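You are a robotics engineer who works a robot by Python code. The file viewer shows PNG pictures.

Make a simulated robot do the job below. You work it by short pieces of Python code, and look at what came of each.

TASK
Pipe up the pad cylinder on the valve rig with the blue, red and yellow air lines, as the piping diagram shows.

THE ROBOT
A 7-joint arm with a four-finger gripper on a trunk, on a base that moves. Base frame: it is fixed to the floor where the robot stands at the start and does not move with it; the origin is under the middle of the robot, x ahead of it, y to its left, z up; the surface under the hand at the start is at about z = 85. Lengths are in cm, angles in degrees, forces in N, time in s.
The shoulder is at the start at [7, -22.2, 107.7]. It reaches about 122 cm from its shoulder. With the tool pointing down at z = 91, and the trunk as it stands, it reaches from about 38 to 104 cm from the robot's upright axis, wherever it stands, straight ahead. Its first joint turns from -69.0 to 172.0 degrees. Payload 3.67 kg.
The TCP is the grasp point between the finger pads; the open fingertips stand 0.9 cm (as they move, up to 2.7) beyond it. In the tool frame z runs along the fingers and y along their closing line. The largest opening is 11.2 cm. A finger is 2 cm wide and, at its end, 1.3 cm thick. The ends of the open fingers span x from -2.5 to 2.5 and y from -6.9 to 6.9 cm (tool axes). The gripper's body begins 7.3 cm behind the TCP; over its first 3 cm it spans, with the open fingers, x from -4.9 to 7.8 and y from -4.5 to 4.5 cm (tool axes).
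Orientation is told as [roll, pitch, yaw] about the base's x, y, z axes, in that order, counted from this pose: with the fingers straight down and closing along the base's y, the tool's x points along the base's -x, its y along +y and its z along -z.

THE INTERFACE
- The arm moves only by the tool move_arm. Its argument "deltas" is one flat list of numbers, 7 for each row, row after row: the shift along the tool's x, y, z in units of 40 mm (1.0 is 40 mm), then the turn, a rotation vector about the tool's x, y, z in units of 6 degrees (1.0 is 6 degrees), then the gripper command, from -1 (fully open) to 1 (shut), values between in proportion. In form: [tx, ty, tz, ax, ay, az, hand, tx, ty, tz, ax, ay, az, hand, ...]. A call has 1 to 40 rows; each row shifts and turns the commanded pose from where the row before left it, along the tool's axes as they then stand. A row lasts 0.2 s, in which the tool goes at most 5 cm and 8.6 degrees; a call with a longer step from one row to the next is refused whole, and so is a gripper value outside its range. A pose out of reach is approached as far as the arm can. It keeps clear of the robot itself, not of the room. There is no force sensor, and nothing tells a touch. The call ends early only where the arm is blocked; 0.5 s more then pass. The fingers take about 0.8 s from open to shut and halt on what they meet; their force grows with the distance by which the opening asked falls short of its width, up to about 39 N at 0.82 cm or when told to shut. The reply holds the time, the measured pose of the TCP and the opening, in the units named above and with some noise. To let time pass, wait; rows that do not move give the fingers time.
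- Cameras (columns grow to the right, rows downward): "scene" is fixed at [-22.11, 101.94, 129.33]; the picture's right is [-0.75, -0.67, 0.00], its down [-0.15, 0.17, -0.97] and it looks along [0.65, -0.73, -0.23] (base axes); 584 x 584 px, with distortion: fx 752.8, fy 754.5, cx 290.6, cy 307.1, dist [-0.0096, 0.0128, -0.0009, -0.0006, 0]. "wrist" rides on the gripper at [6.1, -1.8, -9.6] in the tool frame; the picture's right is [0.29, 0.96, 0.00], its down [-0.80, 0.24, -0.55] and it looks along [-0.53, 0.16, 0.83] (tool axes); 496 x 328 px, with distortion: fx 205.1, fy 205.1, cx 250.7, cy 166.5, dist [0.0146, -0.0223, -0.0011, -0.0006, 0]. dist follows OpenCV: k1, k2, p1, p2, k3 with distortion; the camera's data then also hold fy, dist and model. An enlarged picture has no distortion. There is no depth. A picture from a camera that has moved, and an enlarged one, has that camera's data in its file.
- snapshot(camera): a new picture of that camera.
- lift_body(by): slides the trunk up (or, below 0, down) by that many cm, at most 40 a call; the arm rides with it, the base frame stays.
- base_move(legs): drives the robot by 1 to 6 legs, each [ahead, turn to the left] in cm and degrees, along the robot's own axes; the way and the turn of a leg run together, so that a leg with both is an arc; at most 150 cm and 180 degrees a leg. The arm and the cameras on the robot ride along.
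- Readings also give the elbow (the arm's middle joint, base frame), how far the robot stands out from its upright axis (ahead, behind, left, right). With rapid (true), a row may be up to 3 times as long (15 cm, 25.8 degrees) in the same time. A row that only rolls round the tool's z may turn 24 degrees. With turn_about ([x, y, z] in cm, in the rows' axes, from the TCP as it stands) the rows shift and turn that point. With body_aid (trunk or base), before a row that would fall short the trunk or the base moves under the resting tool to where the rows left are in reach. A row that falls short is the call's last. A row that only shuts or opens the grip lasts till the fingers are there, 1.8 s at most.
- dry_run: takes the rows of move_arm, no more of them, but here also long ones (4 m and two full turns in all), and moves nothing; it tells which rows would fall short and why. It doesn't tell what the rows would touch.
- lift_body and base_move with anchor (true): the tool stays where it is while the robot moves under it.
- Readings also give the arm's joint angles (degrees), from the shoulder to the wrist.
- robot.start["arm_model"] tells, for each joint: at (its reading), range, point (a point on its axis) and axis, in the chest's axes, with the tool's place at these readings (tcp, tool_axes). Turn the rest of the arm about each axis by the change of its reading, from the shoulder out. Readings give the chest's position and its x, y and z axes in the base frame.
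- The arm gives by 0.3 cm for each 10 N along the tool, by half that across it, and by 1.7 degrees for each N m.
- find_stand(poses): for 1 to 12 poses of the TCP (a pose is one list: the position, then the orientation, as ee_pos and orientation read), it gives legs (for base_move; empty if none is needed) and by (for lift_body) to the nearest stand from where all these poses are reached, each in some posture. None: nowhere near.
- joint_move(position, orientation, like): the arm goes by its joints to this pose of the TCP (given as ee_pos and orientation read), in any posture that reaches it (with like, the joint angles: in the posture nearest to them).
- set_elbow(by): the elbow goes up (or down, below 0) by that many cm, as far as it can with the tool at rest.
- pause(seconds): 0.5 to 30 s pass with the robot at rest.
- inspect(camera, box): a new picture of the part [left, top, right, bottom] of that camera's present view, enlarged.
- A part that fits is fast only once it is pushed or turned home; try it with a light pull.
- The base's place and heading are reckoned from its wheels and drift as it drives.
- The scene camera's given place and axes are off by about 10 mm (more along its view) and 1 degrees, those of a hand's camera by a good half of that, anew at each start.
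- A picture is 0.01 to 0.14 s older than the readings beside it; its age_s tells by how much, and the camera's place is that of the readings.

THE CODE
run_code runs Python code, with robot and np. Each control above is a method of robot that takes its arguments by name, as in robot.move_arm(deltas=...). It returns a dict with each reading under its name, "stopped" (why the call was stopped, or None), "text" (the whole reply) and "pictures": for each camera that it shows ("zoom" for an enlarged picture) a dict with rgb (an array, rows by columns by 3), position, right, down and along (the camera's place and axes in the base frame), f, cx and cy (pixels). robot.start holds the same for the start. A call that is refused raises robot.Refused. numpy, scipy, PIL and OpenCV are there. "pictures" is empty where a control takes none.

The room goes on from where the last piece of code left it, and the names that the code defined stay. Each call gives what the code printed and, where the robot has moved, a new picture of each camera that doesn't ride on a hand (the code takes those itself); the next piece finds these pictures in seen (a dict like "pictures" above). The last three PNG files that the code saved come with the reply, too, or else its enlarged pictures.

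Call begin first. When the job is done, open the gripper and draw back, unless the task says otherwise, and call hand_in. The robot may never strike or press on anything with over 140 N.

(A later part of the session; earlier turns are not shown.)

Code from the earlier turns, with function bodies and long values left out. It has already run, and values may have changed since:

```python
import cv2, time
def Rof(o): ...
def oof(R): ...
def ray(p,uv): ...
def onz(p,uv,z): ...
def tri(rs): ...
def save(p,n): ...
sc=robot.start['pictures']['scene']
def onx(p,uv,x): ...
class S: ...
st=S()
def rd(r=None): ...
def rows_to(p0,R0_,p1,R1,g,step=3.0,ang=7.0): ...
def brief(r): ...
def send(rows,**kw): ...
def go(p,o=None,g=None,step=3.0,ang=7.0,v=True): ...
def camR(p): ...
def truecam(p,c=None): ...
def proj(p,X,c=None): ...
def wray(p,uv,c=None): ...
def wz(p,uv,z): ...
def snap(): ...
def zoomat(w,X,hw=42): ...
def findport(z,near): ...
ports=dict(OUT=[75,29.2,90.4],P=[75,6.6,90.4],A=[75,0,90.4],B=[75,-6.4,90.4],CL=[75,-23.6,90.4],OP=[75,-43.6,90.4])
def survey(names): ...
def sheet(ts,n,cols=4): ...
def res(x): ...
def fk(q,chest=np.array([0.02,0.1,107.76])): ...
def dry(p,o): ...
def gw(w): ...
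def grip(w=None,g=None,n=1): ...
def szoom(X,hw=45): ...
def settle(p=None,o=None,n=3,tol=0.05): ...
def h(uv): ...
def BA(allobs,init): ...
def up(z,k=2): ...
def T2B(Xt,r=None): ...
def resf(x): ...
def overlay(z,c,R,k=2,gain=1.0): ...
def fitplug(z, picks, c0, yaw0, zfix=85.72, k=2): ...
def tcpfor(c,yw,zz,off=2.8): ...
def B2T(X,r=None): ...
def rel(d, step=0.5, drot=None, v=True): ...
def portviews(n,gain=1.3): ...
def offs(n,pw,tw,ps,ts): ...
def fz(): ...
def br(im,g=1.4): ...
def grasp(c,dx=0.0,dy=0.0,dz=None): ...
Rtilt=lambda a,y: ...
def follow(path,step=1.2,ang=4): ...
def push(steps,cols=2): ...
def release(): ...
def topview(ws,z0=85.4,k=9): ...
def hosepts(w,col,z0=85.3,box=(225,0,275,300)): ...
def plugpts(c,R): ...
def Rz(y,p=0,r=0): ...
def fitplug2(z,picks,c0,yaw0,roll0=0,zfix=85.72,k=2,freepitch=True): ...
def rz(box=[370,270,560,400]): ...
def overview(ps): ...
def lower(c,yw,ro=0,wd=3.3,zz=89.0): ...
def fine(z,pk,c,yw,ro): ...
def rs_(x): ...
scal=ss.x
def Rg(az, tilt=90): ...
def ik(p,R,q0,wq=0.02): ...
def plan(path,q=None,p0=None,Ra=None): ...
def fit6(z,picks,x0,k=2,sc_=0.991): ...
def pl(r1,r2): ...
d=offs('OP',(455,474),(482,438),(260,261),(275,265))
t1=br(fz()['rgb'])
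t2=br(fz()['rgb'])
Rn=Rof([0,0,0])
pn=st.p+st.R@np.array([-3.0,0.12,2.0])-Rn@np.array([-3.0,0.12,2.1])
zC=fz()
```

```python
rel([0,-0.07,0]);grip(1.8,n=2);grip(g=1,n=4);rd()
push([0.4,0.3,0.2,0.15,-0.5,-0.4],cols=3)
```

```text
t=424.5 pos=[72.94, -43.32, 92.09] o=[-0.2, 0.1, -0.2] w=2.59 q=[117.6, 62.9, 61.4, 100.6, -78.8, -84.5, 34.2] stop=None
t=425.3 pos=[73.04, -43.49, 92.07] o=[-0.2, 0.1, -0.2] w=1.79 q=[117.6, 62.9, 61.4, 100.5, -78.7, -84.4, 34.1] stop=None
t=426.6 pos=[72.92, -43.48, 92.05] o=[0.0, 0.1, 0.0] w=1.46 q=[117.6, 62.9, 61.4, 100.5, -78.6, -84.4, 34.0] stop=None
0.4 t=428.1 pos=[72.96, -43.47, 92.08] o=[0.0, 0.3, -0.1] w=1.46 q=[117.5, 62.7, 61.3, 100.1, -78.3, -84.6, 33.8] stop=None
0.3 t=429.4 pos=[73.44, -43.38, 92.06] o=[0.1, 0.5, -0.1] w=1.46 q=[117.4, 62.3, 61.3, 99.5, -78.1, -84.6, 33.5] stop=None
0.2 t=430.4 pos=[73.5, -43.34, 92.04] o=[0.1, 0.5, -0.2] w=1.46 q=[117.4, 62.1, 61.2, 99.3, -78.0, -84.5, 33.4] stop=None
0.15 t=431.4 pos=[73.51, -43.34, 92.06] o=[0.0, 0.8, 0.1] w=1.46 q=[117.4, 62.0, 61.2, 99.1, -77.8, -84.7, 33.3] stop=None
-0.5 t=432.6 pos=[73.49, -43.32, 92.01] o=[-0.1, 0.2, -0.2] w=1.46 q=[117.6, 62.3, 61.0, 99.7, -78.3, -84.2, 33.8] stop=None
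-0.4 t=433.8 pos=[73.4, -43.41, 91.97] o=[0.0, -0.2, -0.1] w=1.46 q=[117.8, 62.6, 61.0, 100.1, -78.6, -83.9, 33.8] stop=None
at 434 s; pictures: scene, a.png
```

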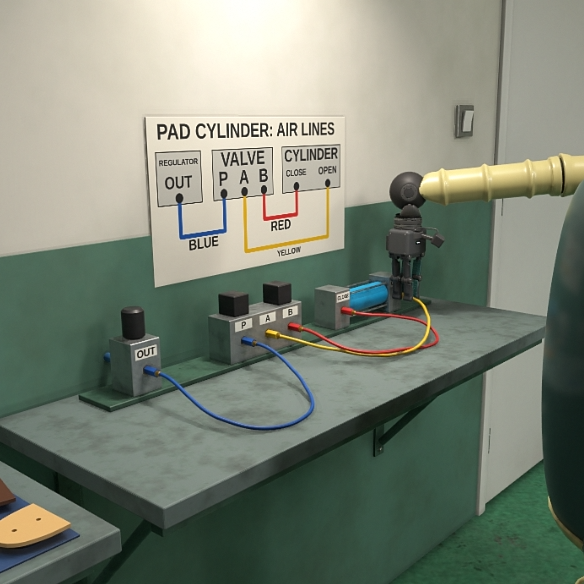

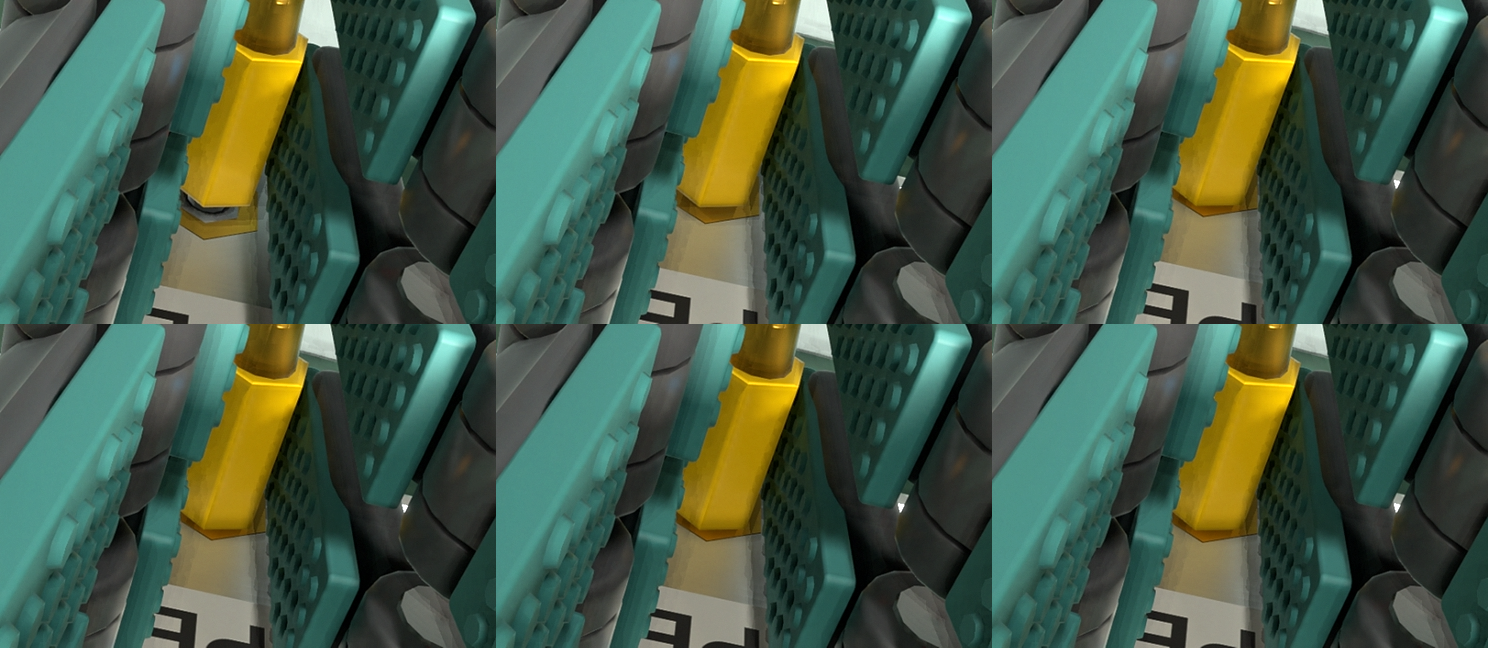

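```python
rel([0.8,0,0],step=0.2);rd();rel([-0.65,0,0],step=0.2);rd()
release()
go([66,-43,108],[0,0,0],g=-1)
ts=[];ts2=[]
for n in ('OP','CL','B','A','P','OUT'):
    y=ports[n][1]
    go([72,y+0.5,107],[0,0,0],step=4,v=False);rd();w=snap()
    z=zoomat(w,ports[n]+[-1.2,0,0],42);im=br(z['rgb'],1.2).copy();cv2.putText(im,n,(8,28),0,0.9,(255,255,255),2);ts.append(im)
sheet(ts,'a.png',3)
go([52,10,118],[0,0,0],step=4)
for n in ('OUT','P','A','B','CL','OP'):
    u,v=proj(sc,ports[n]+[-1.2,0,0.8],scal);ts2.append(cv2.resize(br(robot.inspect(camera='scene',box=[int(u-24),int(v-24),int(u+24),int(v+24)])['pictures']['zoom']['rgb'],1.2),(440,440)))
sheet(ts2,'b.png',3)
```

```text
t=434.8 pos=[73.43, -43.41, 92.02] o=[0.0, 0.5, -0.1] w=1.46 q=[117.6, 62.0, 60.8, 99.3, -77.9, -84.2, 33.4] stop=None
t=436.3 pos=[73.41, -43.39, 91.97] o=[0.0, -0.1, -0.2] w=1.46 q=[118.0, 62.4, 60.6, 100.0, -78.4, -83.8, 33.9] stop=None
t=438.2 pos=[73.46, -43.32, 91.95] o=[0.0, -0.1, -0.2] w=3.2 q=[118.0, 62.5, 60.6, 100.0, -78.4, -83.7, 33.8] stop=None
t=441.1 pos=[72.48, -43.44, 98.95] o=[0.0, -0.1, -0.2] w=3.2 q=[121.4, 63.1, 63.9, 100.0, -76.2, -89.9, 33.9] stop=None
t=442.3 pos=[65.92, -42.96, 108.1] o=[-0.3, -0.1, 0.3] w=11.15 q=[130.2, 66.7, 66.0, 105.7, -72.1, -98.9, 36.8] stop=None
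t=454.4 pos=[52.24, 10.08, 118.11] o=[0.1, -0.1, 0.3] w=11.15 q=[131.8, 21.0, 83.4, 108.8, -50.6, -86.7, 84.1] stop=None
at 454 s; pictures: scene, a.png, b.png
```

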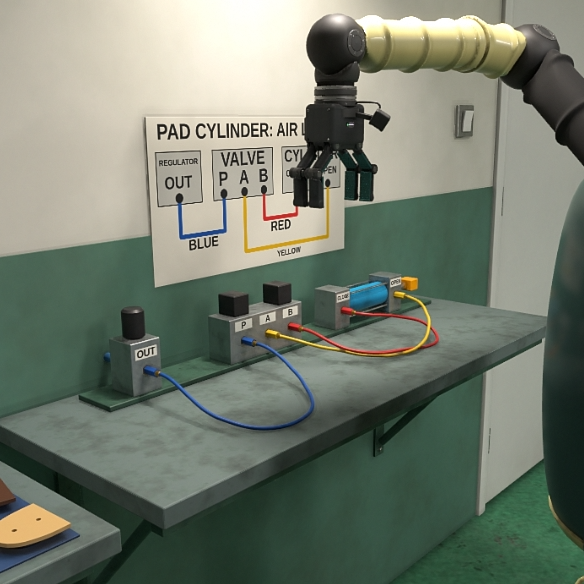

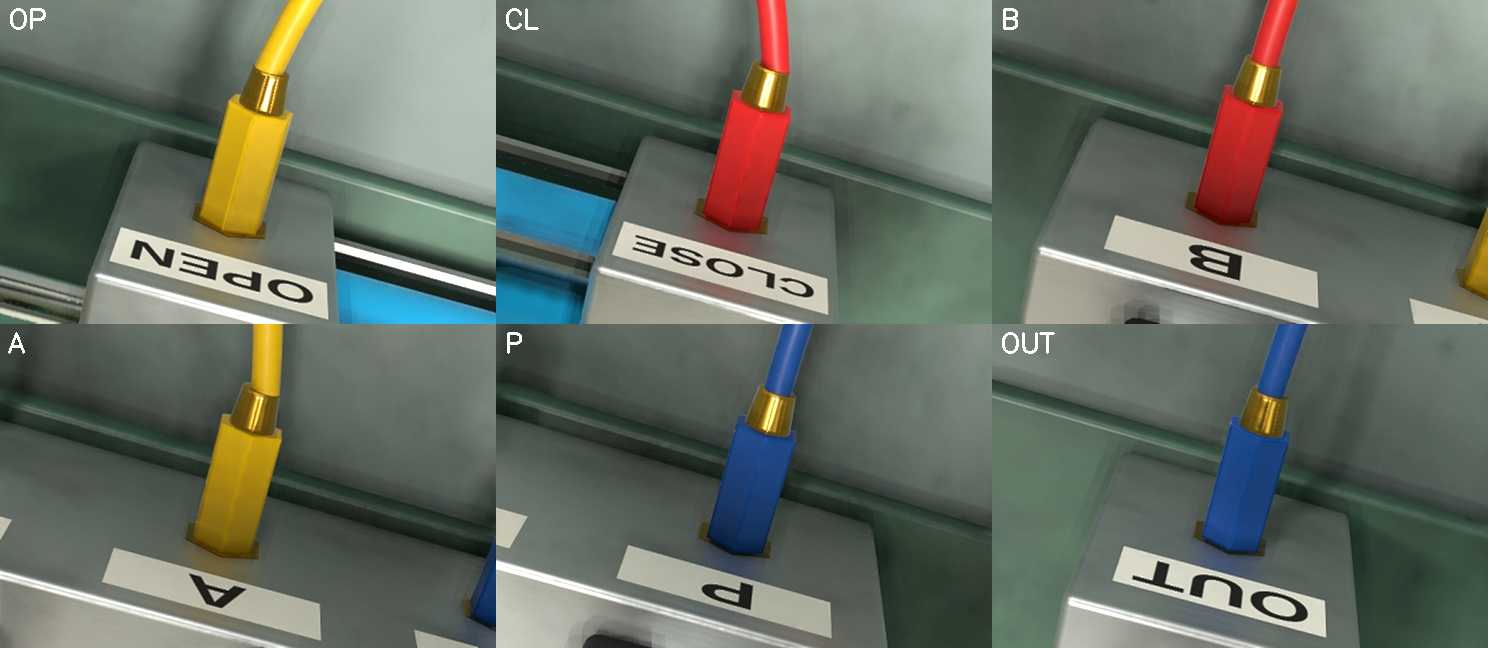

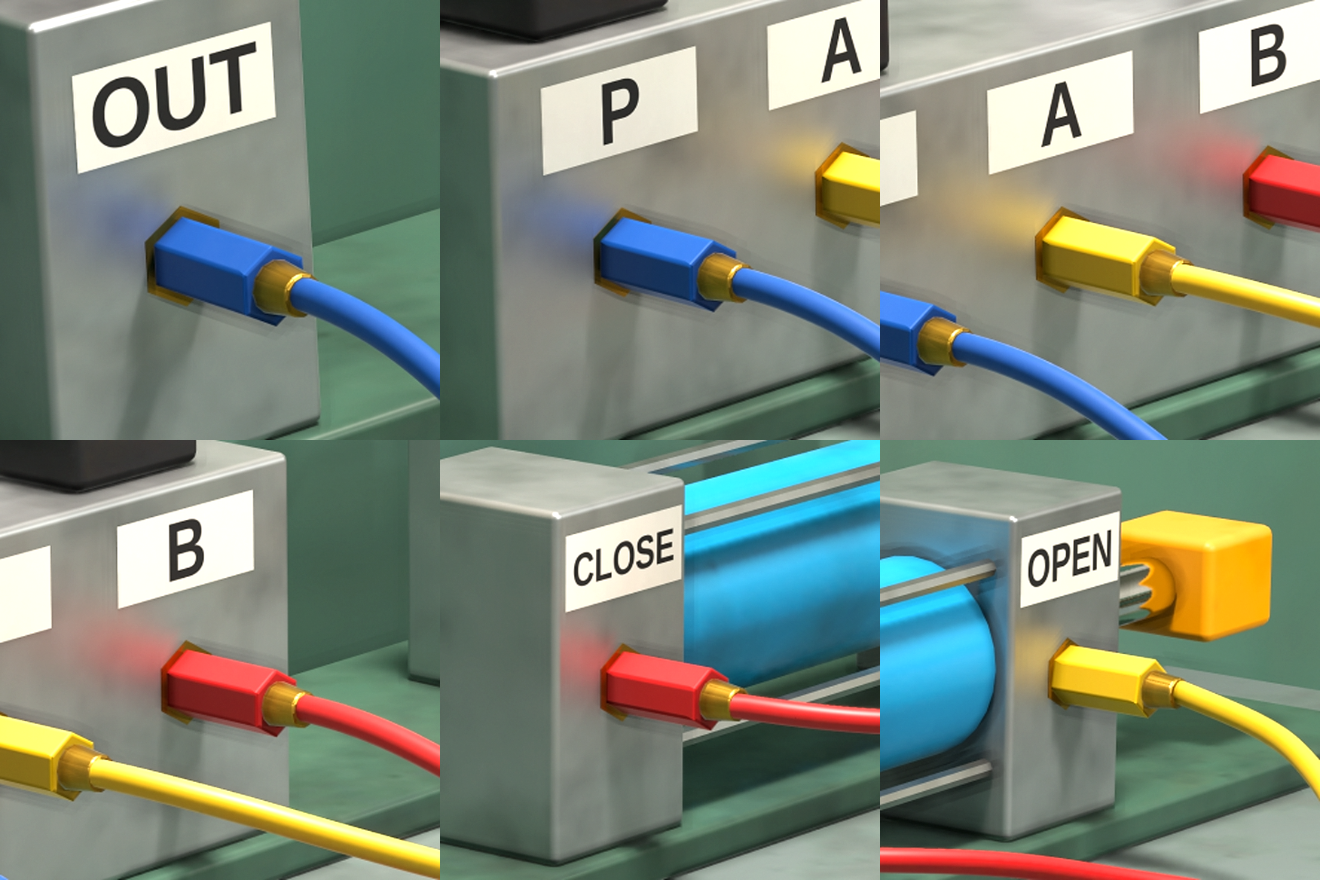

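```python
go([50.8,17.8,126],[0,0,0],g=-1);r=robot.pause(seconds=5);print(brief(r))
save(robot.inspect(camera='scene',box=[90,110,470,450])['pictures']['zoom'],'a.png')
```

```text
t=455.6 pos=[50.97, 17.89, 126.05] o=[-0.3, -0.1, -0.3] w=11.15 q=[135.4, 11.8, 87.0, 96.6, -45.3, -91.9, 84.5] stop=None
t=460.6 pos=[50.97, 17.87, 126.05] o=[-0.1, 0.0, -0.3] w=11.15 q=[135.3, 11.9, 87.0, 96.7, -45.3, -91.8, 84.5] stop=None
at 461 s; pictures: scene, a.png
```

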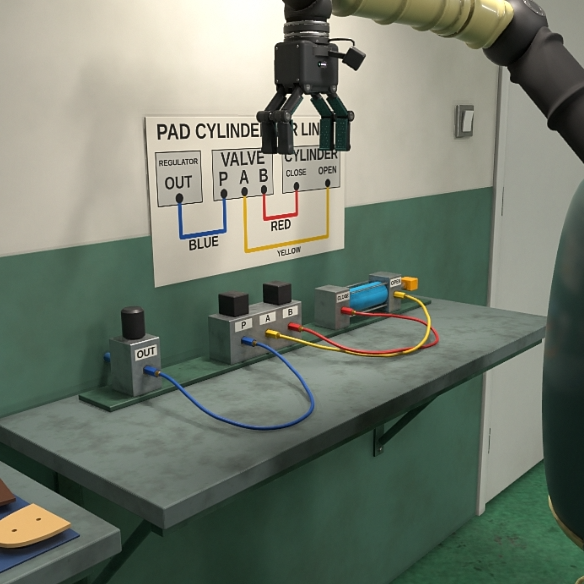

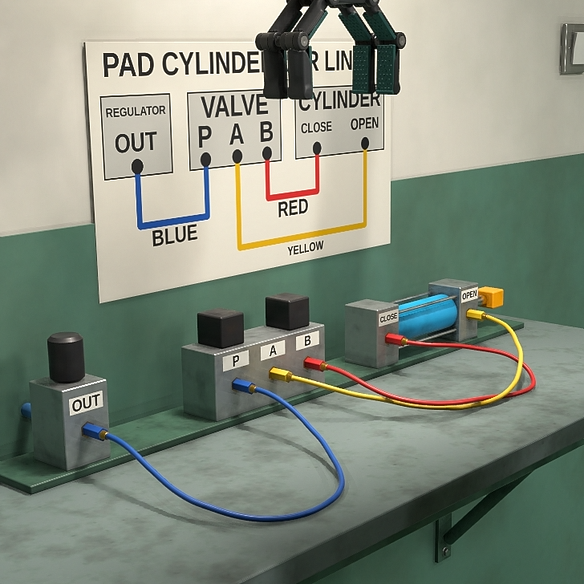

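Request:
hand_in()

```text
Handed in.
```

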